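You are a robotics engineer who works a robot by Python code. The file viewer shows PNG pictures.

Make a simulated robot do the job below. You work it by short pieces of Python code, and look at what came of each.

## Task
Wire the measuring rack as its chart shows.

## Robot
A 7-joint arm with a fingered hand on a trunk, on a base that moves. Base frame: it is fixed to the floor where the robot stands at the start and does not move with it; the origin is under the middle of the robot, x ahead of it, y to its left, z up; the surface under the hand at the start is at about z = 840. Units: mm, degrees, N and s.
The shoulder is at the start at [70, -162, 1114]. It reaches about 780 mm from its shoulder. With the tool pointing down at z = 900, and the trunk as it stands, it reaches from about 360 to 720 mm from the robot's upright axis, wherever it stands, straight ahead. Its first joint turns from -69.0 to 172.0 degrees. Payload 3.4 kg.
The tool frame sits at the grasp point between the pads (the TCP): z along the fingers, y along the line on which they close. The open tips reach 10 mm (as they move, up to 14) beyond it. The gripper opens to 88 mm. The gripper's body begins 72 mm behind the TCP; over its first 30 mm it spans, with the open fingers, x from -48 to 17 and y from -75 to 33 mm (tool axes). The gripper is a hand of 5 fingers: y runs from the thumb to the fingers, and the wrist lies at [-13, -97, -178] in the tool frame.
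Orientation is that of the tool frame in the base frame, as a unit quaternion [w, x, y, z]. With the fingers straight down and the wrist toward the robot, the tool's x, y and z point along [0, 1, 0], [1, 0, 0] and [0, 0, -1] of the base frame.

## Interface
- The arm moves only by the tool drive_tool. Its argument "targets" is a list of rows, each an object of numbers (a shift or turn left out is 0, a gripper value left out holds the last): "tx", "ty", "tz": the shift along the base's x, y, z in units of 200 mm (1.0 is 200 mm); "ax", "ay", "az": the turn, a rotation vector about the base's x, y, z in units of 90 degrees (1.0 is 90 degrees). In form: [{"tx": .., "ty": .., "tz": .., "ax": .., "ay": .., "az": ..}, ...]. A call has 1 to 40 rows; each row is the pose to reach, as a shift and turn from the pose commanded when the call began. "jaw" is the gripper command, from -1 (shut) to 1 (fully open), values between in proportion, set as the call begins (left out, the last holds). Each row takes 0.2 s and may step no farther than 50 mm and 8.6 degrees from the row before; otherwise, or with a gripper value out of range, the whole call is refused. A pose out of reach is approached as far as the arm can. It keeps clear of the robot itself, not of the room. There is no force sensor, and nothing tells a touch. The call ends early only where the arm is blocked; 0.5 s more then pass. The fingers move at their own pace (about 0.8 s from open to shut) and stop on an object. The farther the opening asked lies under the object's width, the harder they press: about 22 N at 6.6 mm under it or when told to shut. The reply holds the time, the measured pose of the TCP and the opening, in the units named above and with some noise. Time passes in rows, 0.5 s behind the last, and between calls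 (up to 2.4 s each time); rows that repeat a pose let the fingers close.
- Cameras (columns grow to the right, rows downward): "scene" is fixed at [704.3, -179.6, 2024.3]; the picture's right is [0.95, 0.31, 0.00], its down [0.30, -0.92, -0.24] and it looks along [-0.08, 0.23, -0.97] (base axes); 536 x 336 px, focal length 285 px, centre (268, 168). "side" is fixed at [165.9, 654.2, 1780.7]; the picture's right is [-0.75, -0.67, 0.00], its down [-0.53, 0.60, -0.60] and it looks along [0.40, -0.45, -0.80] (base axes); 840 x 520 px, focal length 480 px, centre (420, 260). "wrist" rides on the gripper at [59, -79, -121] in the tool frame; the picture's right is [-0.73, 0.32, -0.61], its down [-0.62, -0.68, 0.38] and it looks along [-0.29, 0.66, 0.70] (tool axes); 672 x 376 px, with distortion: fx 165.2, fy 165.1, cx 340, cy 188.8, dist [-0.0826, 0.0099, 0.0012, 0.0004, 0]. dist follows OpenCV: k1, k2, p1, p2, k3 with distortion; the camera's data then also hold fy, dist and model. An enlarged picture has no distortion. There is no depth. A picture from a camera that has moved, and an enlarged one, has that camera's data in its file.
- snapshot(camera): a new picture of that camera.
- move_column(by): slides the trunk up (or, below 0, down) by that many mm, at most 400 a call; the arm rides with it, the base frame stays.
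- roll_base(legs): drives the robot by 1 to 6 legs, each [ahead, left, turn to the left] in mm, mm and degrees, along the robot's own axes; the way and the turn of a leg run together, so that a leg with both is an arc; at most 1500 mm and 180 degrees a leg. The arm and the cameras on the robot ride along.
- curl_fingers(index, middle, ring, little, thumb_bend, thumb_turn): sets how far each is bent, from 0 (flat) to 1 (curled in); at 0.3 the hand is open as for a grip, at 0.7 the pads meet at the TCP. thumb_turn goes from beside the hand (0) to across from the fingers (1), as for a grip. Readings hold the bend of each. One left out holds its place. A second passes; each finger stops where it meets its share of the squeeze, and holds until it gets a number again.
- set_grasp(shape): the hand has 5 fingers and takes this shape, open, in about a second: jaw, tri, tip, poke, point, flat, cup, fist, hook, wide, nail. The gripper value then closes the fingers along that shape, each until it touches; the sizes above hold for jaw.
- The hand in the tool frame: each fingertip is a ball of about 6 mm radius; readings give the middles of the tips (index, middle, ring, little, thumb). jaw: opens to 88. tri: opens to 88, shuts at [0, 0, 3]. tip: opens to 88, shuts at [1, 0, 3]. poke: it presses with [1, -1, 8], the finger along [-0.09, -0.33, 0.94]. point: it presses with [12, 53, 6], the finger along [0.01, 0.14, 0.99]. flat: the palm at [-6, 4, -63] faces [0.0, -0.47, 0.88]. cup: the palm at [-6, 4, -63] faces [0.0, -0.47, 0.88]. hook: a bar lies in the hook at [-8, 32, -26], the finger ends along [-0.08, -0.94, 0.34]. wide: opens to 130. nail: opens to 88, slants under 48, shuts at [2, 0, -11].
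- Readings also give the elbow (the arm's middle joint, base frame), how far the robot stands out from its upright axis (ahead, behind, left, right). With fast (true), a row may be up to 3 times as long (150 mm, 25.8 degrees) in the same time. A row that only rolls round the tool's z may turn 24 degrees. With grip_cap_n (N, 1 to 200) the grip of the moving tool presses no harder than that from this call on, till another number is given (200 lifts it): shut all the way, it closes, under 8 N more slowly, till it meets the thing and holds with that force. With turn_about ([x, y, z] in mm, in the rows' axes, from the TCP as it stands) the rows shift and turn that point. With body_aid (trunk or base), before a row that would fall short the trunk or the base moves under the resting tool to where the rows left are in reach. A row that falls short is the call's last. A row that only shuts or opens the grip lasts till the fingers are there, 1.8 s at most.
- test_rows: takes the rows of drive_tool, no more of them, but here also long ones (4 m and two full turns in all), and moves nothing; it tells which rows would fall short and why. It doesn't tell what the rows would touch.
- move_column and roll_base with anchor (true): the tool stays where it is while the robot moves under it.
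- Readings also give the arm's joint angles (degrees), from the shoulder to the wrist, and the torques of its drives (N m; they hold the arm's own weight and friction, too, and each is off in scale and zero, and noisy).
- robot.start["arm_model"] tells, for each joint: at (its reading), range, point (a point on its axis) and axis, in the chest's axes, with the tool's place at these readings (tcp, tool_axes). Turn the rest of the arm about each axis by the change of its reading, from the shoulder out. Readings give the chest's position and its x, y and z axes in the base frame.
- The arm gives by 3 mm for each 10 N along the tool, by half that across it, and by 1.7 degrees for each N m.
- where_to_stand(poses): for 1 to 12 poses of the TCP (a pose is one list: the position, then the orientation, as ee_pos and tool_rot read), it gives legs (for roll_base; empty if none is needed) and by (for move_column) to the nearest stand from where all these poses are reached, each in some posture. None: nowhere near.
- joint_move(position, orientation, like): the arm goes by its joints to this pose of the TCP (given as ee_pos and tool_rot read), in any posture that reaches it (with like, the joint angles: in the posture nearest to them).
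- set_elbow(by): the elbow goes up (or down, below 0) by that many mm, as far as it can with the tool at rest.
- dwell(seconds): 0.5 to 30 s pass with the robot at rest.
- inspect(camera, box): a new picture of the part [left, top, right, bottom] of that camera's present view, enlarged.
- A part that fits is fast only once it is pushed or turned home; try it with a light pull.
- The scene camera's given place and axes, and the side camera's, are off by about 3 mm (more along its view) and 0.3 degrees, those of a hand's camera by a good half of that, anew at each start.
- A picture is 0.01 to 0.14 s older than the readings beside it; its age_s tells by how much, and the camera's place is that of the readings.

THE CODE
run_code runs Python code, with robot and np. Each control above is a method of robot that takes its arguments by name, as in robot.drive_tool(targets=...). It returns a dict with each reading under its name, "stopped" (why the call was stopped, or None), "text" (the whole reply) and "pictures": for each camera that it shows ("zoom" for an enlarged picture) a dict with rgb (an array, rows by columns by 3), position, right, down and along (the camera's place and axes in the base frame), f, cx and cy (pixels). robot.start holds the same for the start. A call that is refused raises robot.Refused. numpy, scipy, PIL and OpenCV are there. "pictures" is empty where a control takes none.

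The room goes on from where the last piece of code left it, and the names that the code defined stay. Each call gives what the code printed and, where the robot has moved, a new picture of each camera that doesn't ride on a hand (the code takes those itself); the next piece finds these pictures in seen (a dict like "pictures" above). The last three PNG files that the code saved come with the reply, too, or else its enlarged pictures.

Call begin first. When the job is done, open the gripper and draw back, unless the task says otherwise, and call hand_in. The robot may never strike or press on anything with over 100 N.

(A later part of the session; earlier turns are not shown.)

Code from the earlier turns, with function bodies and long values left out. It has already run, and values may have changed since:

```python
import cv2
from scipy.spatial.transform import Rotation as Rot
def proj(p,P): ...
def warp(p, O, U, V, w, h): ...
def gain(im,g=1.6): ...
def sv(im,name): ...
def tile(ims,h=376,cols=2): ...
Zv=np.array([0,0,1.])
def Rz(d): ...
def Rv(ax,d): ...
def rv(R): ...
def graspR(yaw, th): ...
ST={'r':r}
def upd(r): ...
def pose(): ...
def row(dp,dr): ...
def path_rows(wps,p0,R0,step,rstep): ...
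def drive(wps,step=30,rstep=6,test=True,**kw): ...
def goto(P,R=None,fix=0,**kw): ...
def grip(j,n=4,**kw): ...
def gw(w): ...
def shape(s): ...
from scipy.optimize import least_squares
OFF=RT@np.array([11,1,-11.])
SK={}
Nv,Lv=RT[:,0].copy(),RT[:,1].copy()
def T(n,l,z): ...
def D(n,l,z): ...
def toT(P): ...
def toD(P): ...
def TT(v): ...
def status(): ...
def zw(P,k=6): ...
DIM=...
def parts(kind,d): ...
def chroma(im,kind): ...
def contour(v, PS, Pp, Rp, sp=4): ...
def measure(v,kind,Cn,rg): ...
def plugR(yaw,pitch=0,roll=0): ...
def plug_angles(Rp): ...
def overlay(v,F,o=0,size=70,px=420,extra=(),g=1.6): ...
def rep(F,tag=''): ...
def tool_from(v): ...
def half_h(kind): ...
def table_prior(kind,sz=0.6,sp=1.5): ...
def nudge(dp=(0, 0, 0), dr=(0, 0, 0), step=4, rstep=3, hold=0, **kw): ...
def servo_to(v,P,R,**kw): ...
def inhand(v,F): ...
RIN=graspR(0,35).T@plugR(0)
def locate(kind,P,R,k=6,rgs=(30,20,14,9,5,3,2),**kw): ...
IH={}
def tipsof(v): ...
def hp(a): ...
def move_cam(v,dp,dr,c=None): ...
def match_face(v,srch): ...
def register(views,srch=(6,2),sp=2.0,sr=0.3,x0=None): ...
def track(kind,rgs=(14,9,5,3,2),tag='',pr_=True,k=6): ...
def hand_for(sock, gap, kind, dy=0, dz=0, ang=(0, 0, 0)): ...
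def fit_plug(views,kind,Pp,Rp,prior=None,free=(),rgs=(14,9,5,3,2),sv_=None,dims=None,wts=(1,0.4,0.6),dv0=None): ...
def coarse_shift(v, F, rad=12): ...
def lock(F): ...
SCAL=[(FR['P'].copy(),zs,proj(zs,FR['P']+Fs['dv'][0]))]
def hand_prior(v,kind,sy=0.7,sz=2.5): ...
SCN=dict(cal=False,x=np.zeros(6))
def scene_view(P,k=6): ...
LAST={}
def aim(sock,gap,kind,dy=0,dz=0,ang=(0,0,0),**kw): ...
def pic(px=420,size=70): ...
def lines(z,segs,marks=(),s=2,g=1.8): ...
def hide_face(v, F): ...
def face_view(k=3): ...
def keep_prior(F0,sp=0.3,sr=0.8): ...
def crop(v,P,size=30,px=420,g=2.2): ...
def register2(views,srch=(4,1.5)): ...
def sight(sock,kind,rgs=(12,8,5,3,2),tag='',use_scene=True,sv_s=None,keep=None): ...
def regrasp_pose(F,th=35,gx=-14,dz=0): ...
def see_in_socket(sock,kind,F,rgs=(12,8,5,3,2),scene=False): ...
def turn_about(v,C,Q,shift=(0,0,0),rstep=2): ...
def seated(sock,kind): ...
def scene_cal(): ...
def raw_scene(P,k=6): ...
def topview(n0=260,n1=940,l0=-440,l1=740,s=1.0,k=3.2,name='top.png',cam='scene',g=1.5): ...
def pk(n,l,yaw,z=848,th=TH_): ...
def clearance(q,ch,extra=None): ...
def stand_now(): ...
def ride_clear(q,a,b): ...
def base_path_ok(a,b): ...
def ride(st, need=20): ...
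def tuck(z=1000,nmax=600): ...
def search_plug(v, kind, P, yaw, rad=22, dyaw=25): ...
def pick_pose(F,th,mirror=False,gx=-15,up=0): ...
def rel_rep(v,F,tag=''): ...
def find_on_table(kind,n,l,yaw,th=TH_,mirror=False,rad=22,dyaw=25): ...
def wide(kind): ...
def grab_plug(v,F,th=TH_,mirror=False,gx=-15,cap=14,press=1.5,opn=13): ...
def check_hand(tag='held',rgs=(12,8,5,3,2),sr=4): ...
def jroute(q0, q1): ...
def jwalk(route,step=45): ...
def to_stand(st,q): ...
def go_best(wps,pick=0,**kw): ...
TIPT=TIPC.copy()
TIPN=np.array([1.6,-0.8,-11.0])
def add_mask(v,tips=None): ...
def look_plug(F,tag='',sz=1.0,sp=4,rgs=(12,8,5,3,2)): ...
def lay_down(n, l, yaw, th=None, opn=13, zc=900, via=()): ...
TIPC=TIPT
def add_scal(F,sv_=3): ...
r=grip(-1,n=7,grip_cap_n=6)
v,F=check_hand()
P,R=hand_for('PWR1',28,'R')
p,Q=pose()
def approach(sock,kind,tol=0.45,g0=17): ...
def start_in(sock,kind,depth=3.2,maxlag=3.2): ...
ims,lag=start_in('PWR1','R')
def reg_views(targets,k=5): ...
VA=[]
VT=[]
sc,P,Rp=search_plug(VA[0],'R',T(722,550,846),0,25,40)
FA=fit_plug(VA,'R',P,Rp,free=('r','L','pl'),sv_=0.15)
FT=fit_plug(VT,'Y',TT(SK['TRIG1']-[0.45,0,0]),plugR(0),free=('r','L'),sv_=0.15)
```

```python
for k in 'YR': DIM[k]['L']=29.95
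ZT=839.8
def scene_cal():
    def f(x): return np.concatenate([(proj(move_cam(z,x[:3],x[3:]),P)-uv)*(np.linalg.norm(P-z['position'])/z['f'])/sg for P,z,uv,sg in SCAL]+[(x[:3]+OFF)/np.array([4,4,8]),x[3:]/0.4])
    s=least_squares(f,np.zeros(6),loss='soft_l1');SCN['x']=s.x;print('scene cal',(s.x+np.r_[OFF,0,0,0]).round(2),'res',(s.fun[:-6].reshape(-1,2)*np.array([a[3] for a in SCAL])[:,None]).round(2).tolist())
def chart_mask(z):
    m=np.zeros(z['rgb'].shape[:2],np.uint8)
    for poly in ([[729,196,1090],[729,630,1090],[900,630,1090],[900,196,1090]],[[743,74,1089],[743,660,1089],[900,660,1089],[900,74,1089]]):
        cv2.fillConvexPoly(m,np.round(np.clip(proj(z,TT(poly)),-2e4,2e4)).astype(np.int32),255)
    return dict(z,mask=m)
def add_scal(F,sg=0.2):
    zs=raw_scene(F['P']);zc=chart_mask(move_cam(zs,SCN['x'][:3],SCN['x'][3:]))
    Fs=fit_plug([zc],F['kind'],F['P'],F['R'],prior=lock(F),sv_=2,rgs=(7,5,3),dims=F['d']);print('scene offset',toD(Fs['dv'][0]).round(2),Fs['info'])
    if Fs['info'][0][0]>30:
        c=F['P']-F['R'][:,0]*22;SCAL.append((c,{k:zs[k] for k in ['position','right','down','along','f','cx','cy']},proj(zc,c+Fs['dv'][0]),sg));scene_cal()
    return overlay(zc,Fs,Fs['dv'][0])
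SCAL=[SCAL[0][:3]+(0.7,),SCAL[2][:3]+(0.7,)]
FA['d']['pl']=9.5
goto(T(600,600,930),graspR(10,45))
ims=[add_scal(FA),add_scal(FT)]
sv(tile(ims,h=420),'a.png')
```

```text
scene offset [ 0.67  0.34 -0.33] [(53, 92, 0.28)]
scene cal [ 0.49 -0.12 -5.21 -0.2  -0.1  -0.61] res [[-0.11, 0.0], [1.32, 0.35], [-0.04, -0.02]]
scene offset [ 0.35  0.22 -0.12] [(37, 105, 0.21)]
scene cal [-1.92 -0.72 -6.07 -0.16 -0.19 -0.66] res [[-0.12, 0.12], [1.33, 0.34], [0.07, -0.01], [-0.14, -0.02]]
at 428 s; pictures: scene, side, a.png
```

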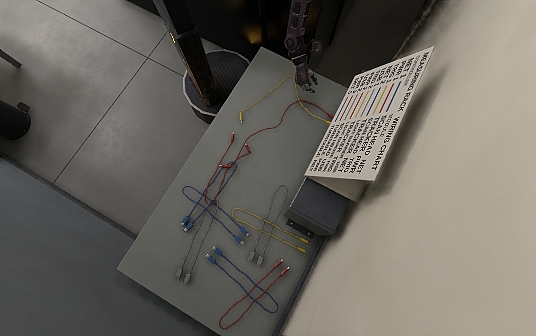

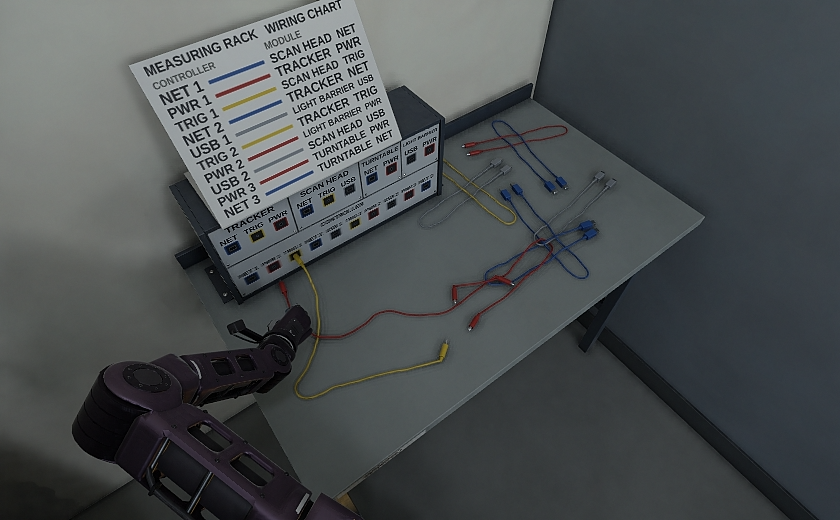

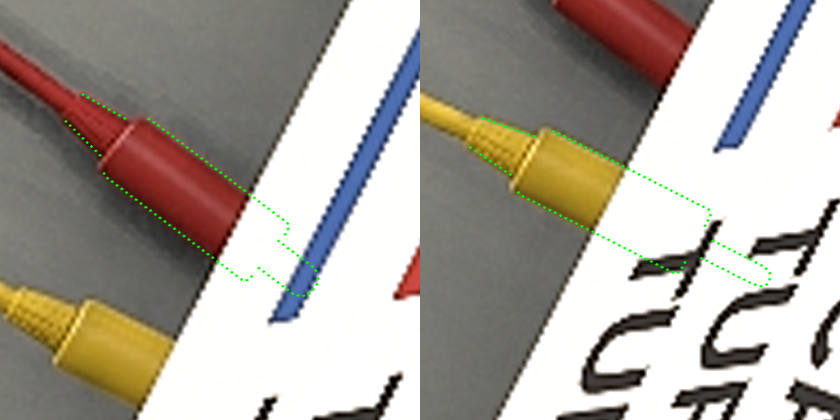

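```python
SCN['cal']=True
def sight(sock,kind,rgs=(12,8,5,3,2),tag='',use_scene=True,sv_s=0.25,keep=None):
    a,B=IH['a'],IH['B'];p,R=pose();d=IH.get('d') or DIM[kind]
    v=zw(p+R@TIPC+R@RIN[:,0]*22,6)
    va=face_view(2.5)
    x,inf=register2([v,va]);v=add_mask(move_cam(v,x[:3],x[3:]))
    p,R=tool_from(v);F=dict(P=p+R@a,R=R@B,d=d,kind=kind)
    views=[hide_face(v,F)];sv2=[0];free=()
    if use_scene:
        zs=chart_mask(scene_view(F['P']));views.append(finger_mask(zs,v));pri=hand_prior(v,kind,1.5,4);sv2.append(sv_s);free=('r',) if kind in 'YR' else ()
    else: pri=keep_prior(dict(P=p+R@IH['a2'],R=R@IH['B2']),*(keep or ()))
    F=fit_plug(views,kind,F['P'],F['R'],prior=pri,sv_=sv2,rgs=rgs,free=free,dims=d)
    IH['a'],IH['B']=inhand(v,F)
    if use_scene:
        IH['a2'],IH['B2']=IH['a'],IH['B'];IH['d']=dict(F['d'])
        if free: IH['d']['r']=float(np.clip(F['d']['r'],5.7,6.05))
    tip=toT(F['P']+F['R'][:,0]*d['pl'])-SK[sock];an=plug_angles(F['R'])
    E=RIN.T@IH['B'];y,p_,r_=Rot.from_matrix(E).as_euler('ZYX',degrees=True)
    print(f"{tag} tip {tip.round(2)} ang {an.round(1)} | hand {(RIN.T@(IH['a']-TIPC)).round(1)} {np.round([y,-p_,r_],1)} w {ST['r']['grip_width']} | reg {inf[1:]} fit {F['info']}"+(f" ds {toD(F['dv'][-1]).round(1)} r {F['d'].get('r',0):.2f}" if use_scene else ''))
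    LAST.update(v=v,F=F,views=views,tip=tip,ang=an,x=x,va=va,sock=sock,tcp=toT(p));return tip,an
def finger_mask(zs,v):
    p,R=tool_from(v);ft=np.array(ST['r']['fingertips'],float);m=zs['mask'].copy()
    for a,b,r in [(ft[0],ft[0]+[0,8,-25],7.5),(ft[0]+[0,8,-25],[5,25,-65],9),(ft[4],ft[4]+[0,-10,-22],7.3),([-8,12,-22],[-40,12,-32],16)]:
        for t in np.linspace(0,1,14):
            X=p+R@(np.array(a)*(1-t)+np.array(b)*t);u=proj(zs,X);cv2.circle(m,(int(round(u[0])),int(round(u[1]))),int(round(r*zs['f']/((X-zs['position'])@zs['along']))),255,-1)
    return dict(zs,mask=m)
def look_plug(F,tag='',sz=0.8,sp=1.0,rgs=(12,8,5,3,2)):
    v=add_mask(zw(F['P']-F['R'][:,0]*10,6));F=fit_plug([v],F['kind'],F['P'],F['R'],prior=table_prior(F['kind'],sz,sp),rgs=rgs);LAST['rel']=rel_rep(v,F,tag);LAST.update(v=v,F=F);return v,F
def grab_plug(v,F,th=40,mirror=False,gx=-15,cap=6,opn=10,up=None,touch=0.0,sp=1.0):
    kind=F['kind'];grip(gw(wide(kind)+opn),grip_cap_n=200)
    if up is None: up=max(0,7.3-half_h(kind))
    G,GR=pick_pose(F,th,mirror,gx,up);p,R=tool_from(v)
    rows=[row(x-p,rv(y@R.T)) for x,y in path_rows([(G+Zv*22,GR),(G+Zv*12,GR),(G+Zv*8,GR),(G+Zv*4,GR)],p,R,15,5)];upd(robot.drive_tool(targets=rows))
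    v,F=look_plug(F,'over',sp=sp);d=LAST['rel']
    if F['info'][0][0]<40 or abs(d[1])>4.0: sv(overlay(v,F),'a.png');raise RuntimeError('plug not seen well')
    G,GR=pick_pose(F,th,mirror,gx,up);servo_to(v,G-Zv*touch,GR,step=2)
    v,F=look_plug(F,'at',sp=sp,rgs=(6,4,2));d=LAST['rel']
    if abs(d[1])>1.2 or -d[2]>up+0.9:
        G,GR=pick_pose(F,th,mirror,gx,up);p,R=tool_from(v);e=G-p;e[2]=max(e[2],-1.2);nudge(e,step=2)
    grip(-1,n=7,grip_cap_n=min(cap,6))
    if cap>6: grip(-1,n=4,grip_cap_n=cap)
    v,F=look_plug(F,'shut',sp=max(sp,1.5))
    IH.clear();IH['a'],IH['B']=inhand(v,F);IH['a2'],IH['B2']=IH['a'],IH['B'];IH['kind']=kind;im=overlay(v,F,extra=tipsof(v))
    nudge([0,0,10],step=3);v,F=check_hand()
    if F['info'][0][0]<25 or ST['r']['grip_width']<1: sv(overlay(v,F),'a.png');raise RuntimeError('not held')
    return [im,overlay(v,F,extra=tipsof(v))]
G,GR=pick_pose(FA,40);goto(G+D(-40,0,25),GR);v,F=look_plug(FA,'far');nudge([0,0,-2])
ims=grab_plug(v,F,gx=-16)
P,R=hand_for('PWR1',22,'R');p,Q=pose()
drive([(p+D(-25,0,0),Q),(P,R)],step=8,rstep=3)
sight('PWR1','R');approach('PWR1','R');ims+=pic()
sv(tile(ims,h=420,cols=3),'a.png')
```

```text
far axis from tips [ 52.5   8.5 -25.2] plug [737.6 551.9 847.4] [-11.6  -0.5  -0.6] dyaw -0.3 w 24.2 [(116, 141, 0.15)]
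over axis from tips [16.1 -0.5 -3.7] plug [739.1 550.9 846.2] [-11.3   0.1  -0.1] dyaw 0.5 w 24.1 [(71, 141, 0.14)]
at axis from tips [16.9 -0.5 -2.1] plug [737.6 552.  846.6] [-11.4  -0.    0.2] dyaw -0.1 w 24.2 [(77, 141, 0.17)]
shut axis from tips [17.  -1.2 -2. ] plug [737.2 551.  846.5] [-11.    0.6   0.3] dyaw 0.3 w 13.2 [(49, 140, 0.14)]
held axis from tips [16.6 -0.8 -1.8] plug [738.4 550.  854.7] [-10.8  -0.3   0.4] dyaw 0.5 w 13.6 [(56, 140, 0.27)]
 tip [-21.26  -1.05   0.99] ang [-1.7  6.1  0.6] | hand [17.  -2.1 -3.9] [-1.2  0.9  0.3] w 11.4 | reg (34, 0.18) fit [(56, 140, 0.1), (37, 99, 0.32)] ds [-0.1 -0.1 -0.1] r 5.94
 tip [-16.47  -0.98   1.5 ] ang [-0.7  2.4  0.2] | hand [17.3 -2.6 -3.4] [-2.   3.3  0.3] w 11.4 | reg (25, 0.15) fit [(56, 141, 0.11), (35, 101, 0.27)] ds [-0.1 -0.1 -0.1] r 5.94
 tip [-17.08   0.12   0.47] ang [-0.2  1.3  0.3] | hand [17.3 -2.6 -2.9] [-2.3  4.5  0.3] w 11.4 | reg (21, 0.22) fit [(53, 142, 0.13), (35, 98, 0.23)] ds [-0.1 -0.1 -0. ] r 5.93
 tip [-2.08 -0.48  0.15] ang [-0.9  0.3  0.2] | hand [17.3 -2.8 -2.9] [-3.   4.8  0.4] w 11.3 | reg (12, 0.25) fit [(58, 142, 0.19)]
 tip [-2.01  0.66  0.19] ang [-0.1  0.5  0.6] | hand [17.3 -2.8 -2.9] [-3.2  5.2  0.4] w 11.3 | reg (8, 0.32) fit [(59, 143, 0.19)]
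 tip [-3.09 -0.03 -0.27] ang [-0.5  0.1  0.4] | hand [17.3 -2.9 -2.8] [-3.6  5.2  0.5] w 11.3 | reg (11, 0.23) fit [(60, 143, 0.23)]
at 445 s; pictures: scene, side, a.png
```

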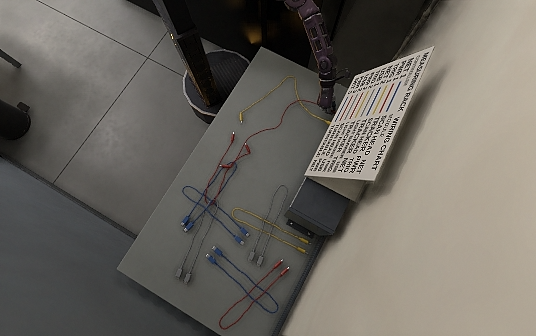

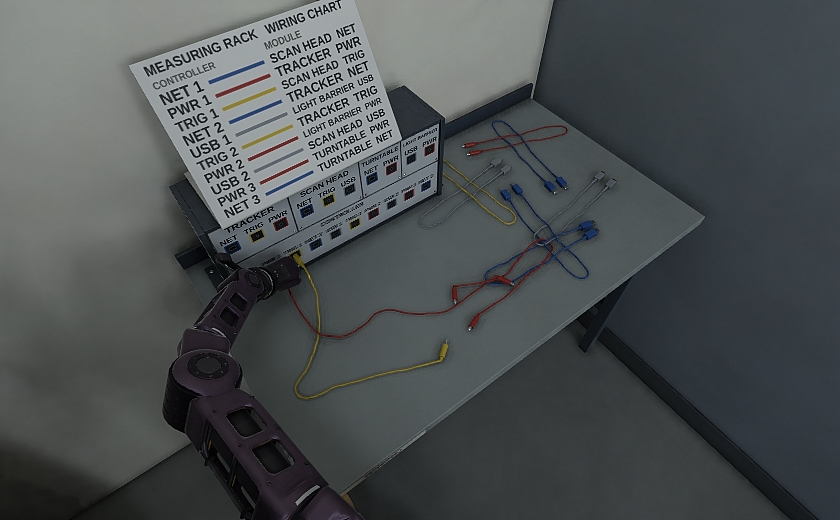

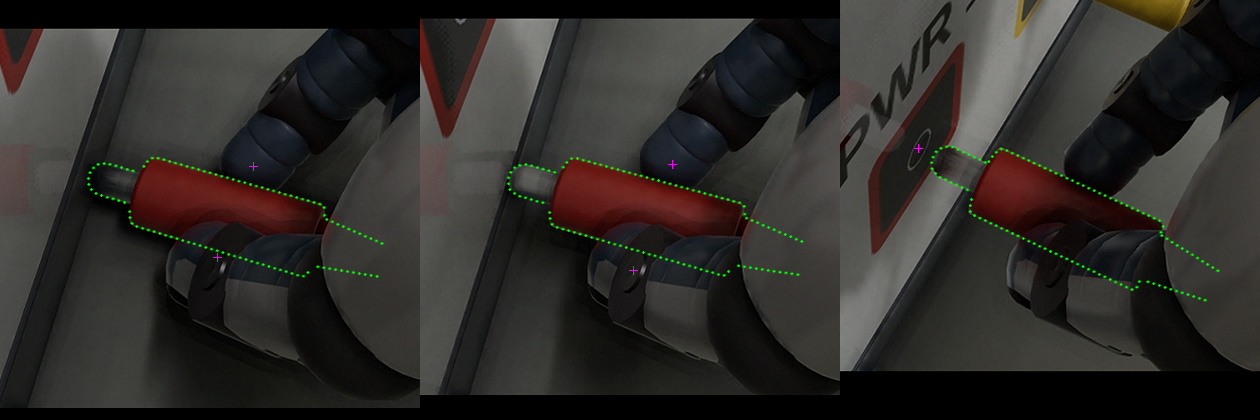

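```python
def start_in(sock,kind,depth=2.6,maxlag=1.9,stepmm=1.0):
    tip=LAST['tip'];h0=RIN.T@(IH['a']-TIPC);ims=[]
    nudge(D(0.3-tip[0],-tip[1],-tip[2]),step=1);cmd=0.3
    for k in range(9):
        tip,an=sight(sock,kind,use_scene=False,tag=f'cmd {cmd:.1f}');h=RIN.T@(IH['a']-TIPC);ims.append(crop(LAST['v'],TT(SK[sock])-Nv*12,45))
        if tip[0]>=depth or cmd-tip[0]>maxlag or np.abs(h-h0)[1:].max()>1.0 or h0[0]-h[0]>0.9 or LAST['F']['info'][0][0]<20: break
        nudge(D(stepmm,0,0),step=1);cmd+=stepmm
    return ims,cmd-tip[0]
ims,lag=start_in('PWR1','R');print(lag,ST['r']['joint torques'])
sv(tile(ims[-3:],h=420,cols=3),'a.png')
```

```text
cmd 0.3 tip [-0.56  0.19  0.39] ang [ 1.  -0.3  0.4] | hand [16.9 -2.4 -3. ] [-2.1  4.9  0.4] w 11.1 | reg (10, 0.2) fit [(51, 143, 0.19)]
cmd 1.3 tip [ 0.95 -0.51  0.42] ang [-0.4  0.3  0.3] | hand [16.9 -2.6 -2.8] [-3.4  5.6  0.4] w 11.1 | reg (9, 0.22) fit [(51, 144, 0.16)]
cmd 2.3 tip [ 0.87 -0.39  0.56] ang [-0.9  0.7  0.3] | hand [16.9 -2.8 -2.7] [-4.   5.9  0.5] w 11.1 | reg (10, 0.23) fit [(50, 144, 0.17)]
cmd 3.3 tip [ 2.77 -0.17  0.16] ang [ 0.5 -0.6  0.4] | hand [17.2 -2.8 -2.9] [-2.5  4.6  0.3] w 8.8 | reg (9, 0.16) fit [(1, 142, 0.69)]
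0.5285725552726488 [9.68, 1.26, -2.68, -0.58, -0.26, -0.44, 0.01]
at 449 s; pictures: scene, side, a.png
```

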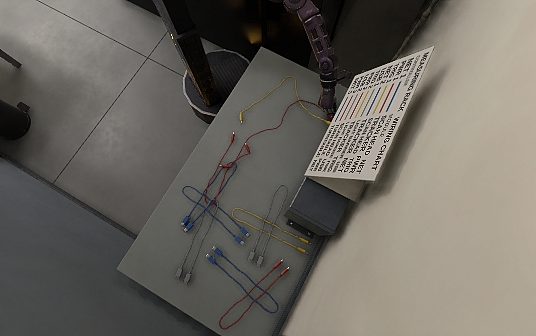

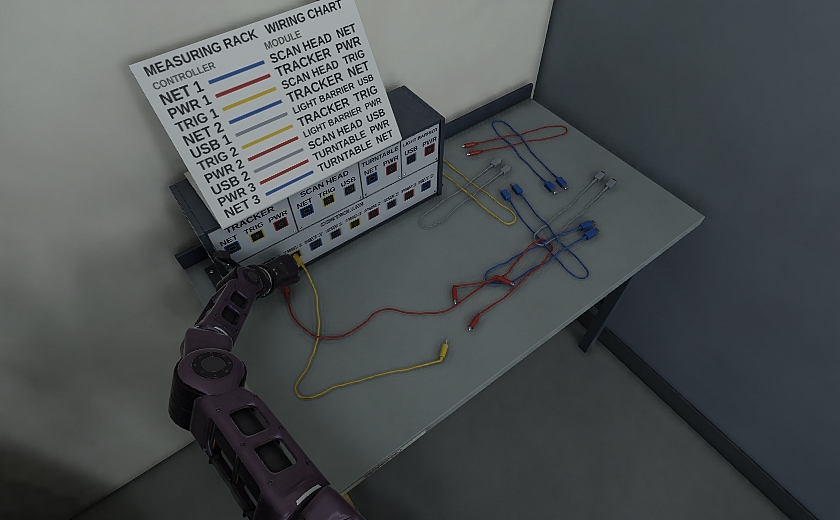

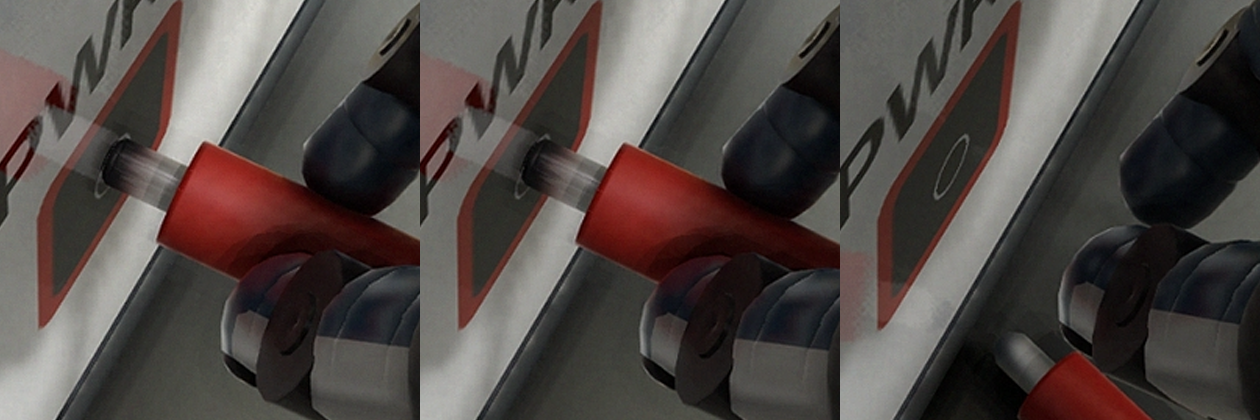

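```python
DIM['R']['pl']=9.1;DIM['R']['r']=5.9
nudge(D(-40,0,15),step=10);grip(gw(25),grip_cap_n=200)
v,F=find_on_table('R',720,552,0,th=40,dyaw=45)
ims=grab_plug(v,F,gx=-17,up=2.4,cap=6)
p,Q=pose();drive([(p+D(-60,0,10),Q),(p+D(-130,40,10),Q)],step=10);check_hand();status()
topview(300,740,300,720,s=0.6,k=6,name='a.png')
```

```text
found 0.8 [733.98 545.55 843.59] [-18.8   0.1  -0.1] [(104, 134, 0.14)]
over axis from tips [15.2  0.2 -4.3] plug [734.9 545.6 845.7] [-18.9  -0.3  -0. ] dyaw -0.2 w 21.7 [(80, 141, 0.08)]
at axis from tips [16.5 -0.1 -3.3] plug [733.9 545.1 845.6] [-18.9  -0.3  -0. ] dyaw -0.2 w 21.7 [(86, 139, 0.1)]
shut axis from tips [16.6 -1.5 -3.8] plug [733.6 544.4 845.2] [-18.1  -0.1   0.1] dyaw 0.6 w 8.8 [(57, 140, 0.16)]
held axis from tips [16.7 -1.7 -3.6] plug [733.2 543.7 855.2] [-15.8   0.8   0.1] dyaw 3.1 w 8.9 [(55, 140, 0.13)]
held axis from tips [17.  -1.5 -4.2] plug [602.7 583.9 864. ] [-19.7   1.4   0.2] dyaw -1.0 w 8.5 [(58, 140, 0.08)]
t 464.4 tcp [585.4 590.  869.9] grip 8.5 q [80, 17, 121, 90, 51, 17, -67] base [-79. 718.  60.] chest 1194 elbow [ 333.  886. 1124.]
at 464 s; pictures: scene, side, a.png
```

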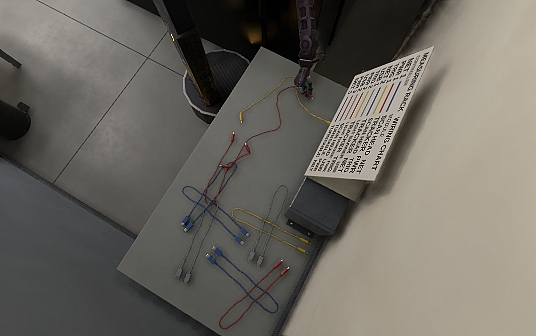

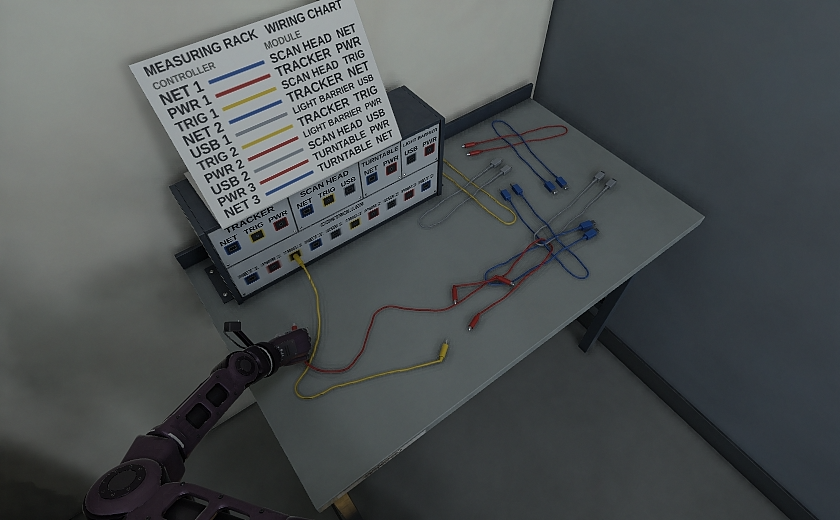

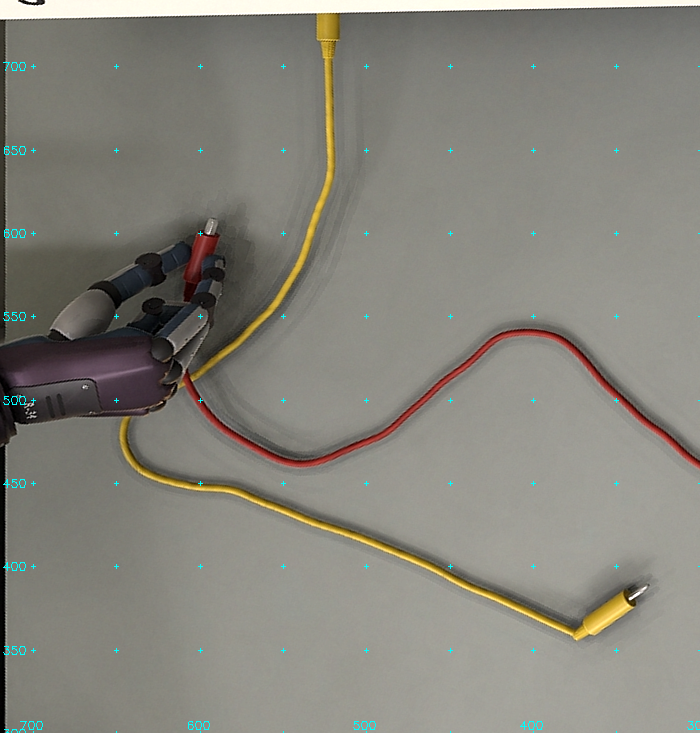

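```python
ZT=839.5
def cable_at(n,l,kind,rad=14):
    zc=ZT+2.2;z=scene_view(T(n,l,zc));s=0.4;m=int(rad/s);im=warp(z,T(n+rad,l+rad,zc),-Lv*s,-Nv*s,2*m+1,2*m+1).astype(float)
    ch=chroma(im,kind);w=np.clip(ch-0.5*ch.max(),0,None);jj,ii=np.mgrid[-m:m+1,-m:m+1];w*=np.hypot(ii,jj)<m
    X=np.stack([-jj*s,-ii*s],-1).reshape(-1,2);w=w.ravel();c=(X*w[:,None]).sum(0)/w.sum();e,V_=np.linalg.eigh(((X-c).T*w)@(X-c)/w.sum())
    nrm=V_[:,0]*np.sign(V_[0,0]);print('cable at',(c+[n,l]).round(1),'normal yaw',round(np.degrees(np.arctan2(nrm[1],nrm[0]))),'spread',np.sqrt(e).round(1))
    return c+[n,l],np.degrees(np.arctan2(nrm[1],nrm[0]))
SHP=-9.0
def shim_pose(c,yaw,kind):
    Rp=plugR(yaw,SHP);Pc=T(c[0],c[1],ZT+4.3)+Rp[:,2]*5.9
    return dict(P=Pc+Rp[:,0]*27.2,R=Rp,kind=kind,d=DIM[kind])
def hand_at(F):
    B=IH['B']
    if F['kind'] in 'YR':
        r_=Rot.from_matrix(RIN.T@B).as_euler('ZYX')[2];B=B@Rv([1,0,0],-np.degrees(r_))
    R=F['R']@B.T;return F['P']-R@IH['a'],R
def shim_prior(P,R): return [((P-R[:,2]*5.9)[2]-ZT)/0.5,(plug_angles(R)[1]-SHP)/1.5]
def reg_view(P,k=6):
    v=zw(P,k);va=face_view(2.5);x,inf=register2([va])
    if inf[1]<10: print('no face match',inf);x=np.zeros(6)
    return add_mask(move_cam(v,x[:3],x[3:]))
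def look_shim(F,tag=''):
    v=reg_view(F['P']-F['R'][:,0]*10);F=fit_plug([v],F['kind'],F['P'],F['R'],prior=shim_prior,rgs=(14,9,5,3,2),free=('r',));LAST['rel']=rel_rep(v,F,tag);LAST.update(v=v,F=F);return v,F
def to_shim(c,yaw,kind):
    Fs=shim_pose(c,yaw,kind);P,R=hand_at(Fs)
    drive([(P+Zv*18,R)],step=10,rstep=3);goto(P+Zv*5,R,step=4)
    p,Q=pose();v=reg_view(p+Q@TIPC+Q@IH['B'][:,0]*8);p,Q=tool_from(v)
    F=fit_plug([v],kind,p+Q@IH['a'],Q@IH['B'],prior=keep_prior(dict(P=p+Q@IH['a2'],R=Q@IH['B2']),0.8,4),rgs=(12,8,5,3,2));rel_rep(v,F,'over shim')
    if F['info'][0][0]<25: raise RuntimeError('lost')
    IH['a'],IH['B']=inhand(v,F);P,R=hand_at(Fs);servo_to(v,P+Zv*0.3,R,step=1.5)
    grip(gw(18),n=3,grip_cap_n=200);return look_shim(Fs,'on shim')
c,ny=cable_at(530,577,'Y')
v,F=to_shim(c,ny-5,'R');status()
zs=scene_view(F['P'])
sv(tile([overlay(v,F,extra=tipsof(v)),overlay(zs,F)],h=420),'a.png')
```

```text
cable at [534.2 579.6] normal yaw 41 spread [0.9 7.4]
over shim axis from tips [16.8 -1.5 -4.3] plug [556.3 595.2 849.6] [35.4 -8.3 -0.4] dyaw -1.2 w 8.8 [(53, 140, 0.17)]
on shim axis from tips [16.9 -4.3 -5. ] plug [558.  593.2 845.3] [32.6 -8.9 -0.6] dyaw -4.6 w 19.3 [(9, 136, 1.24)]
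t 472.5 tcp [541.9 587.2 854.9] grip 19.3 q [110, 48, 135, 111, -9, -48, -95] base [-79. 718.  60.] chest 1191 elbow [ 398.  734. 1234.]
at 472 s; pictures: scene, side, a.png
```

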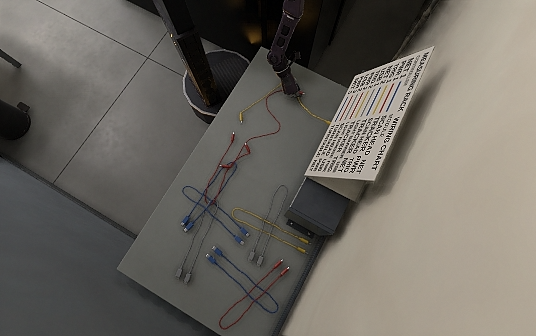

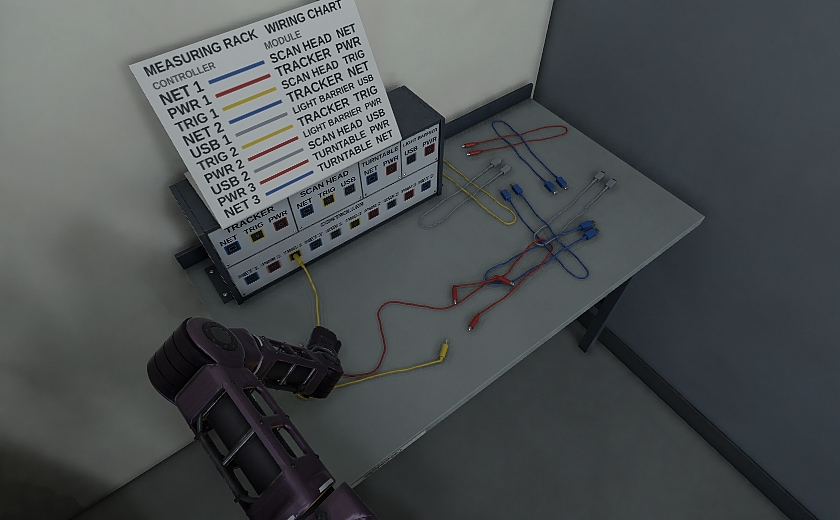

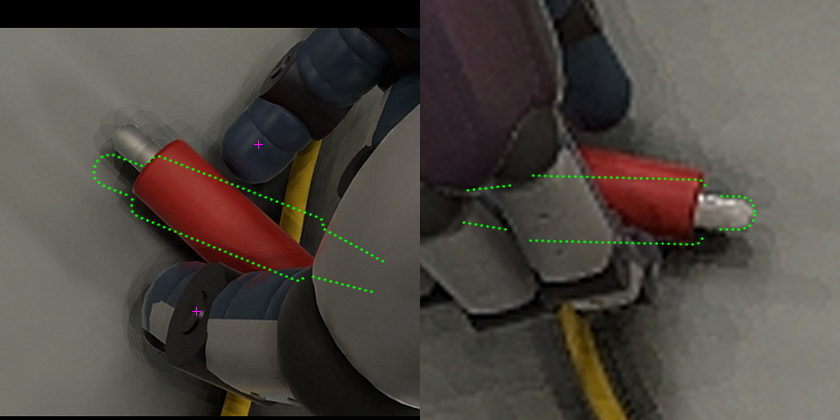

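```python
def multi_fit(v,F,prior,yaws=(0,-8,8,-16,16,-24,24),shifts=(0,-3,3),about=-8,**kw):
    best=None
    for dy in yaws:
        for sh in shifts:
            Q=Rz(dy);c=F['P']+F['R'][:,0]*about;P=c+Q@(F['P']-c)+F['R'][:,1]*sh;R=Q@F['R']
            Cn=contour(v,parts(F['kind'],F['d']),P,R,sp=5);off,ok=measure(v,F['kind'],Cn,12);sc=(ok&(Cn[:,0]==0))*np.exp(-(off/8)**2)
            if best is None: best=[]
            best.append((sc.sum(),P,R))
    best.sort(key=lambda b:-b[0]);out=[fit_plug([v],F['kind'],P,R,prior=prior,rgs=(14,9,5,3,2),**kw) for _,P,R in best[:3]]
    return max(out,key=lambda G:G['info'][0][0])
F=multi_fit(v,F,shim_prior);rel_rep(v,F);ims=[overlay(v,F)]
def shim_grip(v,F,gx=-16,th=39,cap=14,dyaw=0,zt=848.5):
    def target(F):
        an=plug_angles(F['R']);R=graspR(an[0]+dyaw,th+SHP);c=F['P']+F['R'][:,0]*gx;c[2]=max(zt,c[2]+0.3);return c-R@TIPC-R[:,1]*1.2,R
    G,GR=target(F);p,R=tool_from(v)
    if np.linalg.norm(rv(GR@R.T))>5:
        grip(gw(24),n=2);servo_to(v,np.r_[G[:2],p[2]],GR,step=2);v,F=look_shim(F,'turned');G,GR=target(F)
    servo_to(v,G,GR,step=1.5);v,F=look_shim(F,'down');G,GR=target(F);p,R=tool_from(v);print('   tips z',round((p+R@TIPC)[2],1))
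    if np.linalg.norm(G-p)>0.9: e=G-p;e[2]=max(e[2],-1.0);nudge(e)
    grip(-1,n=6,grip_cap_n=7);grip(-1,n=4,grip_cap_n=cap)
    v,F=look_shim(F,'shut');IH.clear();IH['a'],IH['B']=inhand(v,F);IH['a2'],IH['B2']=IH['a'],IH['B'];IH['kind']=F['kind'];im=overlay(v,F,extra=tipsof(v))
    nudge([0,0,10],step=3);grip(-1,n=3);v,F=check_hand()
    if F['info'][0][0]<25 or ST['r']['grip_width']<1: sv(overlay(v,F),'a.png');raise RuntimeError('not held')
    return [im,overlay(v,F,extra=tipsof(v))]
ims+=shim_grip(v,F,gx=-15,dyaw=3)
sv(tile(ims,h=420,cols=3),'a.png')
```

```text
axis from tips [17.6 -1.6 -4.3] plug [559.1 589.8 846.3] [10.8 -7.7 -2.9] dyaw -26.4 w 19.3 [(68, 134, 0.28)]
turned axis from tips [15.4 -2.5 -6.6] plug [559.1 589.  845.2] [10.8 -6.1 -3. ] dyaw -2.8 w 24.2 [(81, 140, 0.19)]
down axis from tips [15.1 -0.8 -2.2] plug [559.1 589.2 845.7] [10.3 -6.4 -3.2] dyaw -3.3 w 24.1 [(82, 140, 0.24)]
   tips z 849.5
shut axis from tips [12.  -3.3 -1.7] plug [556.3 589.8 845.3] [24.4 -8.8 -1.1] dyaw 10.7 w 7.0 [(15, 140, 1.04)]
held axis from tips [11.3 -2.8 -1.9] plug [555.1 589.3 852.1] [27.9 -7.3 -0.3] dyaw 14.3 w 7.1 [(19, 139, 0.77)]
Traceback (most recent call last):
  File "code93", line 26, in <module>
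    ims+=shim_grip(v,F,gx=-15,dyaw=3)
         ~~~~~~~~~^^^^^^^^^^^^^^^^^^^
  File "code93", line 24, in shim_grip
    if F['info'][0][0]<25 or ST['r']['grip_width']<1: sv(overlay(v,F),'a.png');raise RuntimeError('not held')
                                                                               ^^^^^^^^^^^^^^^^^^^^^^^^^^^^^^
RuntimeError: not held
at 482 s; pictures: scene, side, a.png
```

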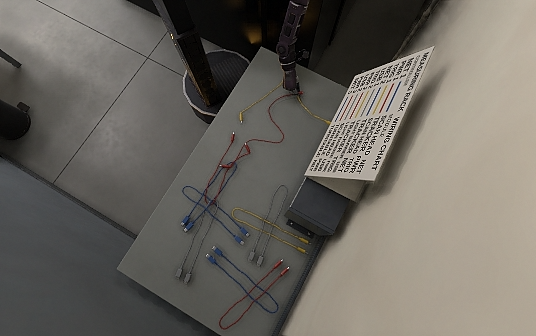

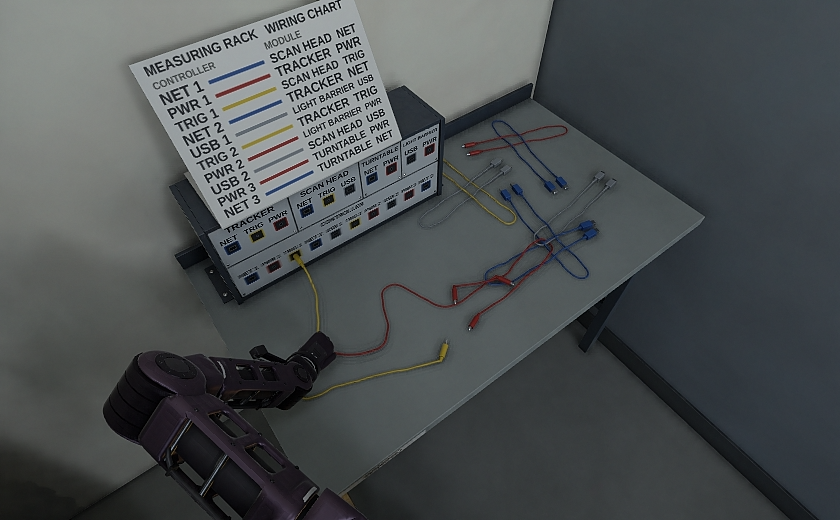

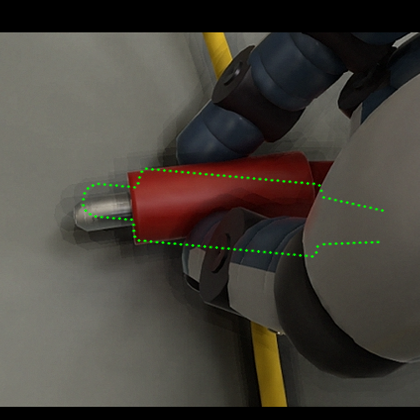

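```python
print(ST['r']['fingertips'][0],ST['r']['fingertips'][4])
lay_down(615,615,-15,th=32,zc=870);status()
def use(sh,w=25):
    global TIPC
    if ST['r']['shape']!=sh: shape(sh)
    TIPC=TIPN if sh=='nail' else TIPT;grip(gw(w),grip_cap_n=200)
use('nail')
v,F=find_on_table('R',615,618,10,th=28,dyaw=40)
sv(tile([overlay(v,F),gain(v['rgb'])],h=420),'a.png')
```

```text
[4.2, 12.2, 4.2] [-4.7, -4.5, 0.5]
t 490.0 tcp [611.6 613.8 895.5] grip 21.9 q [85, 19, 117, 83, 47, 27, -74] base [-79. 718.  60.] chest 1192 elbow [ 345.  878. 1154.]
found 0.84 [627.05 619.36 843.99] [14.7  0.3  0.2] [(120, 145, 0.15)]
at 495 s; pictures: scene, side, a.png
```

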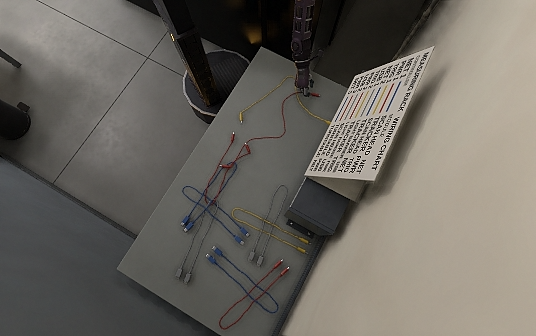

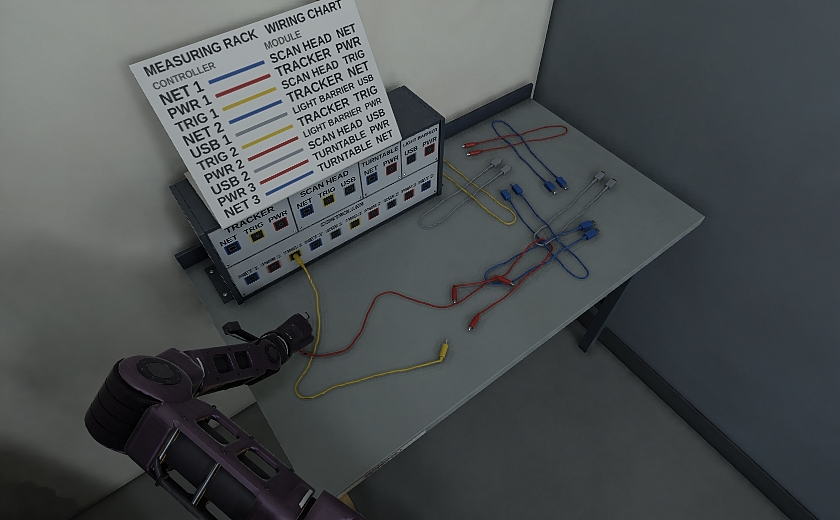

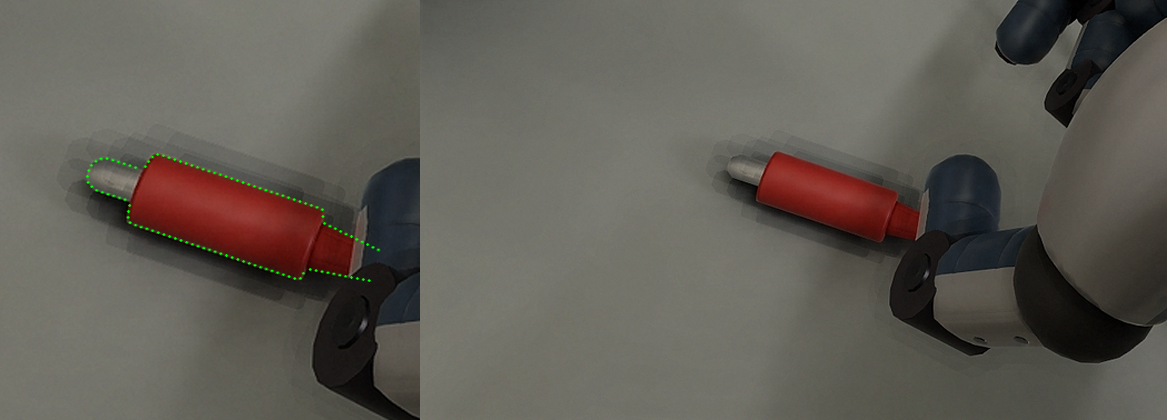

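```python
def look_reg(F,tag='',sp=0.8,sz=0.3):
    v=reg_view(F['P']-F['R'][:,0]*10);F=fit_plug([v],F['kind'],F['P'],F['R'],prior=table_prior(F['kind'],sz,sp),rgs=(12,8,5,3,2),free=('r',) if F['kind'] in 'YR' else ());LAST['rel']=rel_rep(v,F,tag);LAST.update(v=v,F=F);return v,F
grip(gw(23));G,GR=pick_pose(F,28,gx=-21,up=0)
servo_to(v,G+Zv*22,GR,step=12);nudge([0,0,-14],step=5)
v,F=look_reg(F,'over');G,GR=pick_pose(F,28,gx=-21,up=5.5);servo_to(v,G,GR)
for i in range(5):
    v,F=look_reg(F,f"{i} z {ST['r']['ee_pos'][2]} tq {np.round(ST['r']['joint torques'][:4],1)}");print('    ',ST['r']['fingertips'][0],ST['r']['fingertips'][4])
    if i<4: nudge([0,0,-1.0])
sv(overlay(v,F,extra=tipsof(v)),'a.png')
```

```text
over axis from tips [20.9  0.9 -7.7] plug [626.4 619.1 845.4] [14.7  0.2  0.3] dyaw 0.2 w 22.2 [(98, 143, 0.09)]
0 z 840.0 tq [ 9.5 -1.7 -2.1 -0.2] axis from tips [21.4 -0.  -5.9] plug [626.4 619.2 845.5] [14.6  0.   0.3] dyaw -0.4 w 22.2 [(102, 140, 0.09)]
     [2.7, 16.7, -9.6] [2.5, -17.9, -11.6]
1 z 840.6 tq [ 9.2 -1.9 -2.  -0.5] axis from tips [21.8 -0.4 -5.1] plug [626.5 619.2 845.4] [14.6 -0.   0.4] dyaw -0.4 w 22.2 [(107, 140, 0.09)]
     [2.7, 16.7, -9.6] [2.5, -17.9, -11.6]
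2 z 838.6 tq [ 9.3 -1.7 -2.2 -0.3] axis from tips [21.9 -0.1 -3.4] plug [626.6 619.1 845.4] [14.4 -0.2  0.4] dyaw -0.5 w 22.2 [(107, 140, 0.1)]
     [2.7, 16.7, -9.6] [2.5, -17.9, -11.6]
3 z 837.2 tq [ 9.5 -0.8 -2.1 -0.6] axis from tips [20.7  0.  -2.5] plug [626.6 619.2 845.4] [14.5 -0.1  0.5] dyaw -0.5 w 22.2 [(101, 140, 0.11)]
     [2.7, 16.7, -9.6] [2.5, -17.9, -11.6]
4 z 836.5 tq [ 9.3 -1.9 -2.  -0.6] axis from tips [21.2  0.2 -1.8] plug [626.4 619.7 845.4] [14.9 -0.1  0.5] dyaw -0.0 w 22.5 [(104, 140, 0.14)]
     [2.7, 16.7, -9.6] [2.5, -17.9, -11.6]
at 501 s; pictures: scene, side, a.png
```

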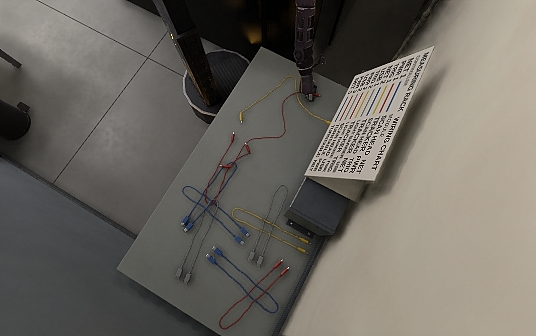

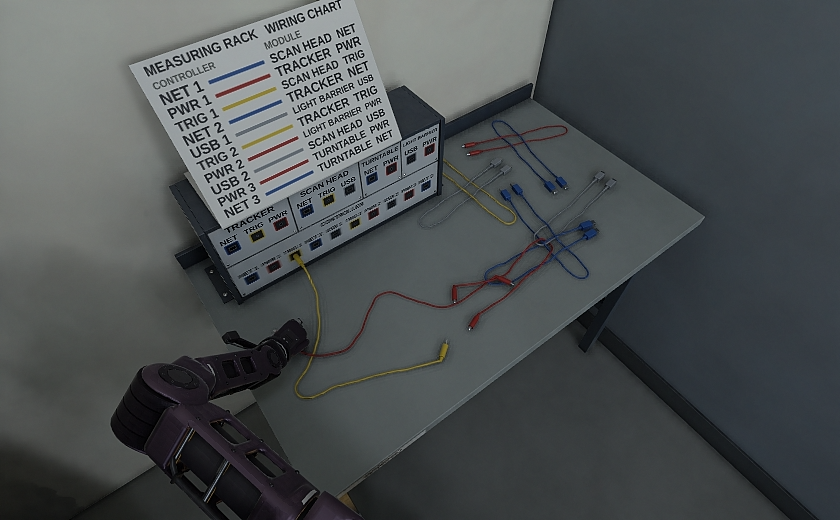

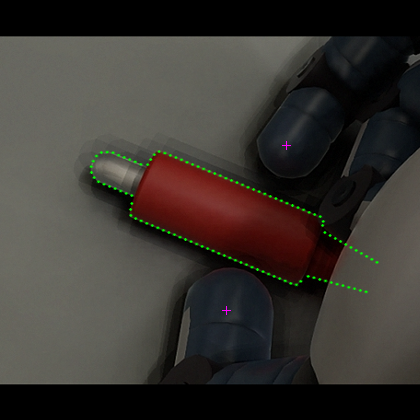

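```python
import inspect as _I
names="zoom zoomat zw scene_view raw_scene reg_view face_view register2 move_cam topview overlay crop tile gain sv nopic pic tipsof proj tri warp pose status joints chest drive goto nudge servo_to turn_about grip gw shape use column base_to base_now stand_now ride to_stand go_best best_stands plan dense score_all tuck jwalk jroute graspR pk plugR plug_angles clearance parts fit_plug multi_fit table_prior add_mask search_plug find_on_table look_plug look_reg pick_pose grab_plug check_hand inhand tool_from lay_down hand_for sight aim approach start_in see_in_socket regrasp_pose seated add_scal scene_cal".split()
print(DIM); print(IH); print(TIPC,TIPN); status()
```

```text
zoom (cam, box)
zoomat (cam, P, k=6)
zw (P, k=6)
scene_view (P, k=6)
raw_scene (P, k=6)
reg_view (P, k=6)
face_view (k=3)
register2 (views, srch=(4, 1.5))
move_cam (v, dp, dr, c=None)
topview (n0=260, n1=940, l0=-440, l1=740, s=1.0, k=3.2, name='top.png', cam='scene', g=1.5)
overlay (v, F, o=0, size=70, px=420, extra=(), g=1.6)
crop (v, P, size=30, px=420, g=2.2)
tile (ims, h=376, cols=2)
gain (im, g=1.6)
sv (im, name)
nopic ()
pic (px=420, size=70)
tipsof (v)
proj (p, P)
tri (obs)
warp (p, O, U, V, w, h)
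pose ()
status ()
joints ()
chest ()
drive (wps, step=30, rstep=6, test=True, **kw)
goto (P, R=None, fix=0, **kw)
nudge (dp=(0, 0, 0), dr=(0, 0, 0), step=4, rstep=3, hold=0, **kw)
servo_to (v, P, R, **kw)
turn_about (v, C, Q, shift=(0, 0, 0), rstep=2)
grip (j, n=4, **kw)
gw (w)
shape (s)
use (sh, w=25)
column (z)
base_to (n, l, hd, **kw)
base_now ()
stand_now ()
ride (st, need=20)
to_stand (st, q)
go_best (wps, pick=0, **kw)
best_stands (wps, ns=(-150, -80, -20, 40, 95), ls=(-100, 0, 120, 240, 365, 480, 600), hds=(0, 30, 60, 75, 90, 110), zs=(1200, 1280, 1360, 1440), top=6)
plan (poses, ch, q0=None, maxjump=28)
dense (wps, step=40, rstep=8)
score_all (P, R, ch)
tuck (z=1000, nmax=600)
jwalk (route, step=45)
jroute (q0, q1)
graspR (yaw, th)
pk (n, l, yaw, z=848, th=38)
plugR (yaw, pitch=0, roll=0)
plug_angles (Rp)
clearance (q, ch, extra=None)
parts (kind, d)
fit_plug (views, kind, Pp, Rp, prior=None, free=(), rgs=(14, 9, 5, 3, 2), sv_=None, dims=None, wts=(1, 0.4, 0.6), dv0=None)
multi_fit (v, F, prior, yaws=(0, -8, 8, -16, 16, -24, 24), shifts=(0, -3, 3), about=-8, **kw)
table_prior (kind, sz=0.6, sp=1.5)
add_mask (v, tips=None)
search_plug (v, kind, P, yaw, rad=22, dyaw=25)
find_on_table (kind, n, l, yaw, th=38, mirror=False, rad=22, dyaw=25)
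look_plug (F, tag='', sz=0.8, sp=1.0, rgs=(12, 8, 5, 3, 2))
look_reg (F, tag='', sp=0.8, sz=0.3)
pick_pose (F, th, mirror=False, gx=-15, up=0)
check_hand (tag='held', rgs=(12, 8, 5, 3, 2), sr=4)
inhand (v, F)
tool_from (v)
lay_down (n, l, yaw, th=None, opn=13, zc=900, via=())
hand_for (sock, gap, kind, dy=0, dz=0, ang=(0, 0, 0))
sight (sock, kind, rgs=(12, 8, 5, 3, 2), tag='', use_scene=True, sv_s=0.25, keep=None)
aim (sock, gap, kind, dy=0, dz=0, ang=(0, 0, 0), **kw)
approach (sock, kind, tol=0.45, g0=17)
start_in (sock, kind, depth=2.6, maxlag=1.9, stepmm=1.0)
see_in_socket (sock, kind, F, rgs=(12, 8, 5, 3, 2), scene=False)
regrasp_pose (F, th=35, gx=-14, dz=0)
seated (sock, kind)
add_scal (F, sg=0.2)
scene_cal ()
{'Y': {'L': 29.95, 'r': 5.87, 'f': 0.7, 'fb': 0.7, 'pr': 1.68, 'pl': 13.6, 'rl': 11, 'r1': 3.93, 'r2': 2.55}, 'R': {'L': 29.95, 'r': 5.9, 'f': 0.6, 'fb': 0.6, 'pr': 2.68, 'pl': 9.1, 'rl': 11, 'r1': 3.92, 'r2': 2.5}}
{'a': array([ 8.61579014, -0.87674299, 10.8185929 ]), 'B': array([[ 0.76978927, -0.21659863,  0.60020984],
       [-0.24592236, -0.96859198, -0.03404764],
       [ 0.58884484, -0.121423  , -0.79904492]]), 'a2': array([ 9.1363189 ,  0.20222239, 11.42130217]), 'B2': array([[ 0.76432126, -0.17110486,  0.62166057],
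       [-0.18469947, -0.98184493, -0.04311698],
       [ 0.61778672, -0.08181365, -0.78215691]]), 'kind': 'R'}
[  1.6  -0.8 -11. ] [  1.6  -0.8 -11. ]
t 500.6 tcp [609.7 612.7 836.5] grip 22.5 q [100, 38, 141, 91, 31, -15, -104] base [-79. 718.  60.] chest 1185 elbow [ 388.  797. 1205.]
at 501 s; pictures: none, as the robot has not moved
```

```python
import time
nudge([0,0,-0.6],step=1)
grip(-1,n=7,grip_cap_n=5)
v,F=look_plug(F,'shut',sp=2.0)
IH.clear();IH['a'],IH['B']=inhand(v,F);IH['a2'],IH['B2']=IH['a'],IH['B'];IH['kind']='R';im=[overlay(v,F,extra=tipsof(v))]
nudge([0,0,10],step=3);v,F=check_hand(sr=6);im.append(overlay(v,F,extra=tipsof(v)));status();print(ST['r']['fingertips'])
sv(tile(im,420),'a.png')
```

```text
shut axis from tips [21.9  1.2 -1.5] plug [626.8 622.4 845. ] [17.8  0.3  0.6] dyaw 2.9 w 7.5 [(83, 140, 0.13)]
held axis from tips [22.   1.2 -1.7] plug [626.6 621.1 855.1] [18.3  2.   0.7] dyaw 3.5 w 7.4 [(79, 139, 0.15)]
t 503.8 tcp [609.7 613.1 845.9] grip 7.4 q [102, 38, 140, 92, 30, -15, -104] base [-79. 718.  60.] chest 1185 elbow [ 388.  795. 1211.]
[[2.9, 8.0, -10.0], [-6.5, -3.4, -44.1], [-20.3, -4.2, -50.6], [-29.7, -6.2, -56.6], [1.4, -13.0, -11.7]]
at 504 s; pictures: scene, side, a.png
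```

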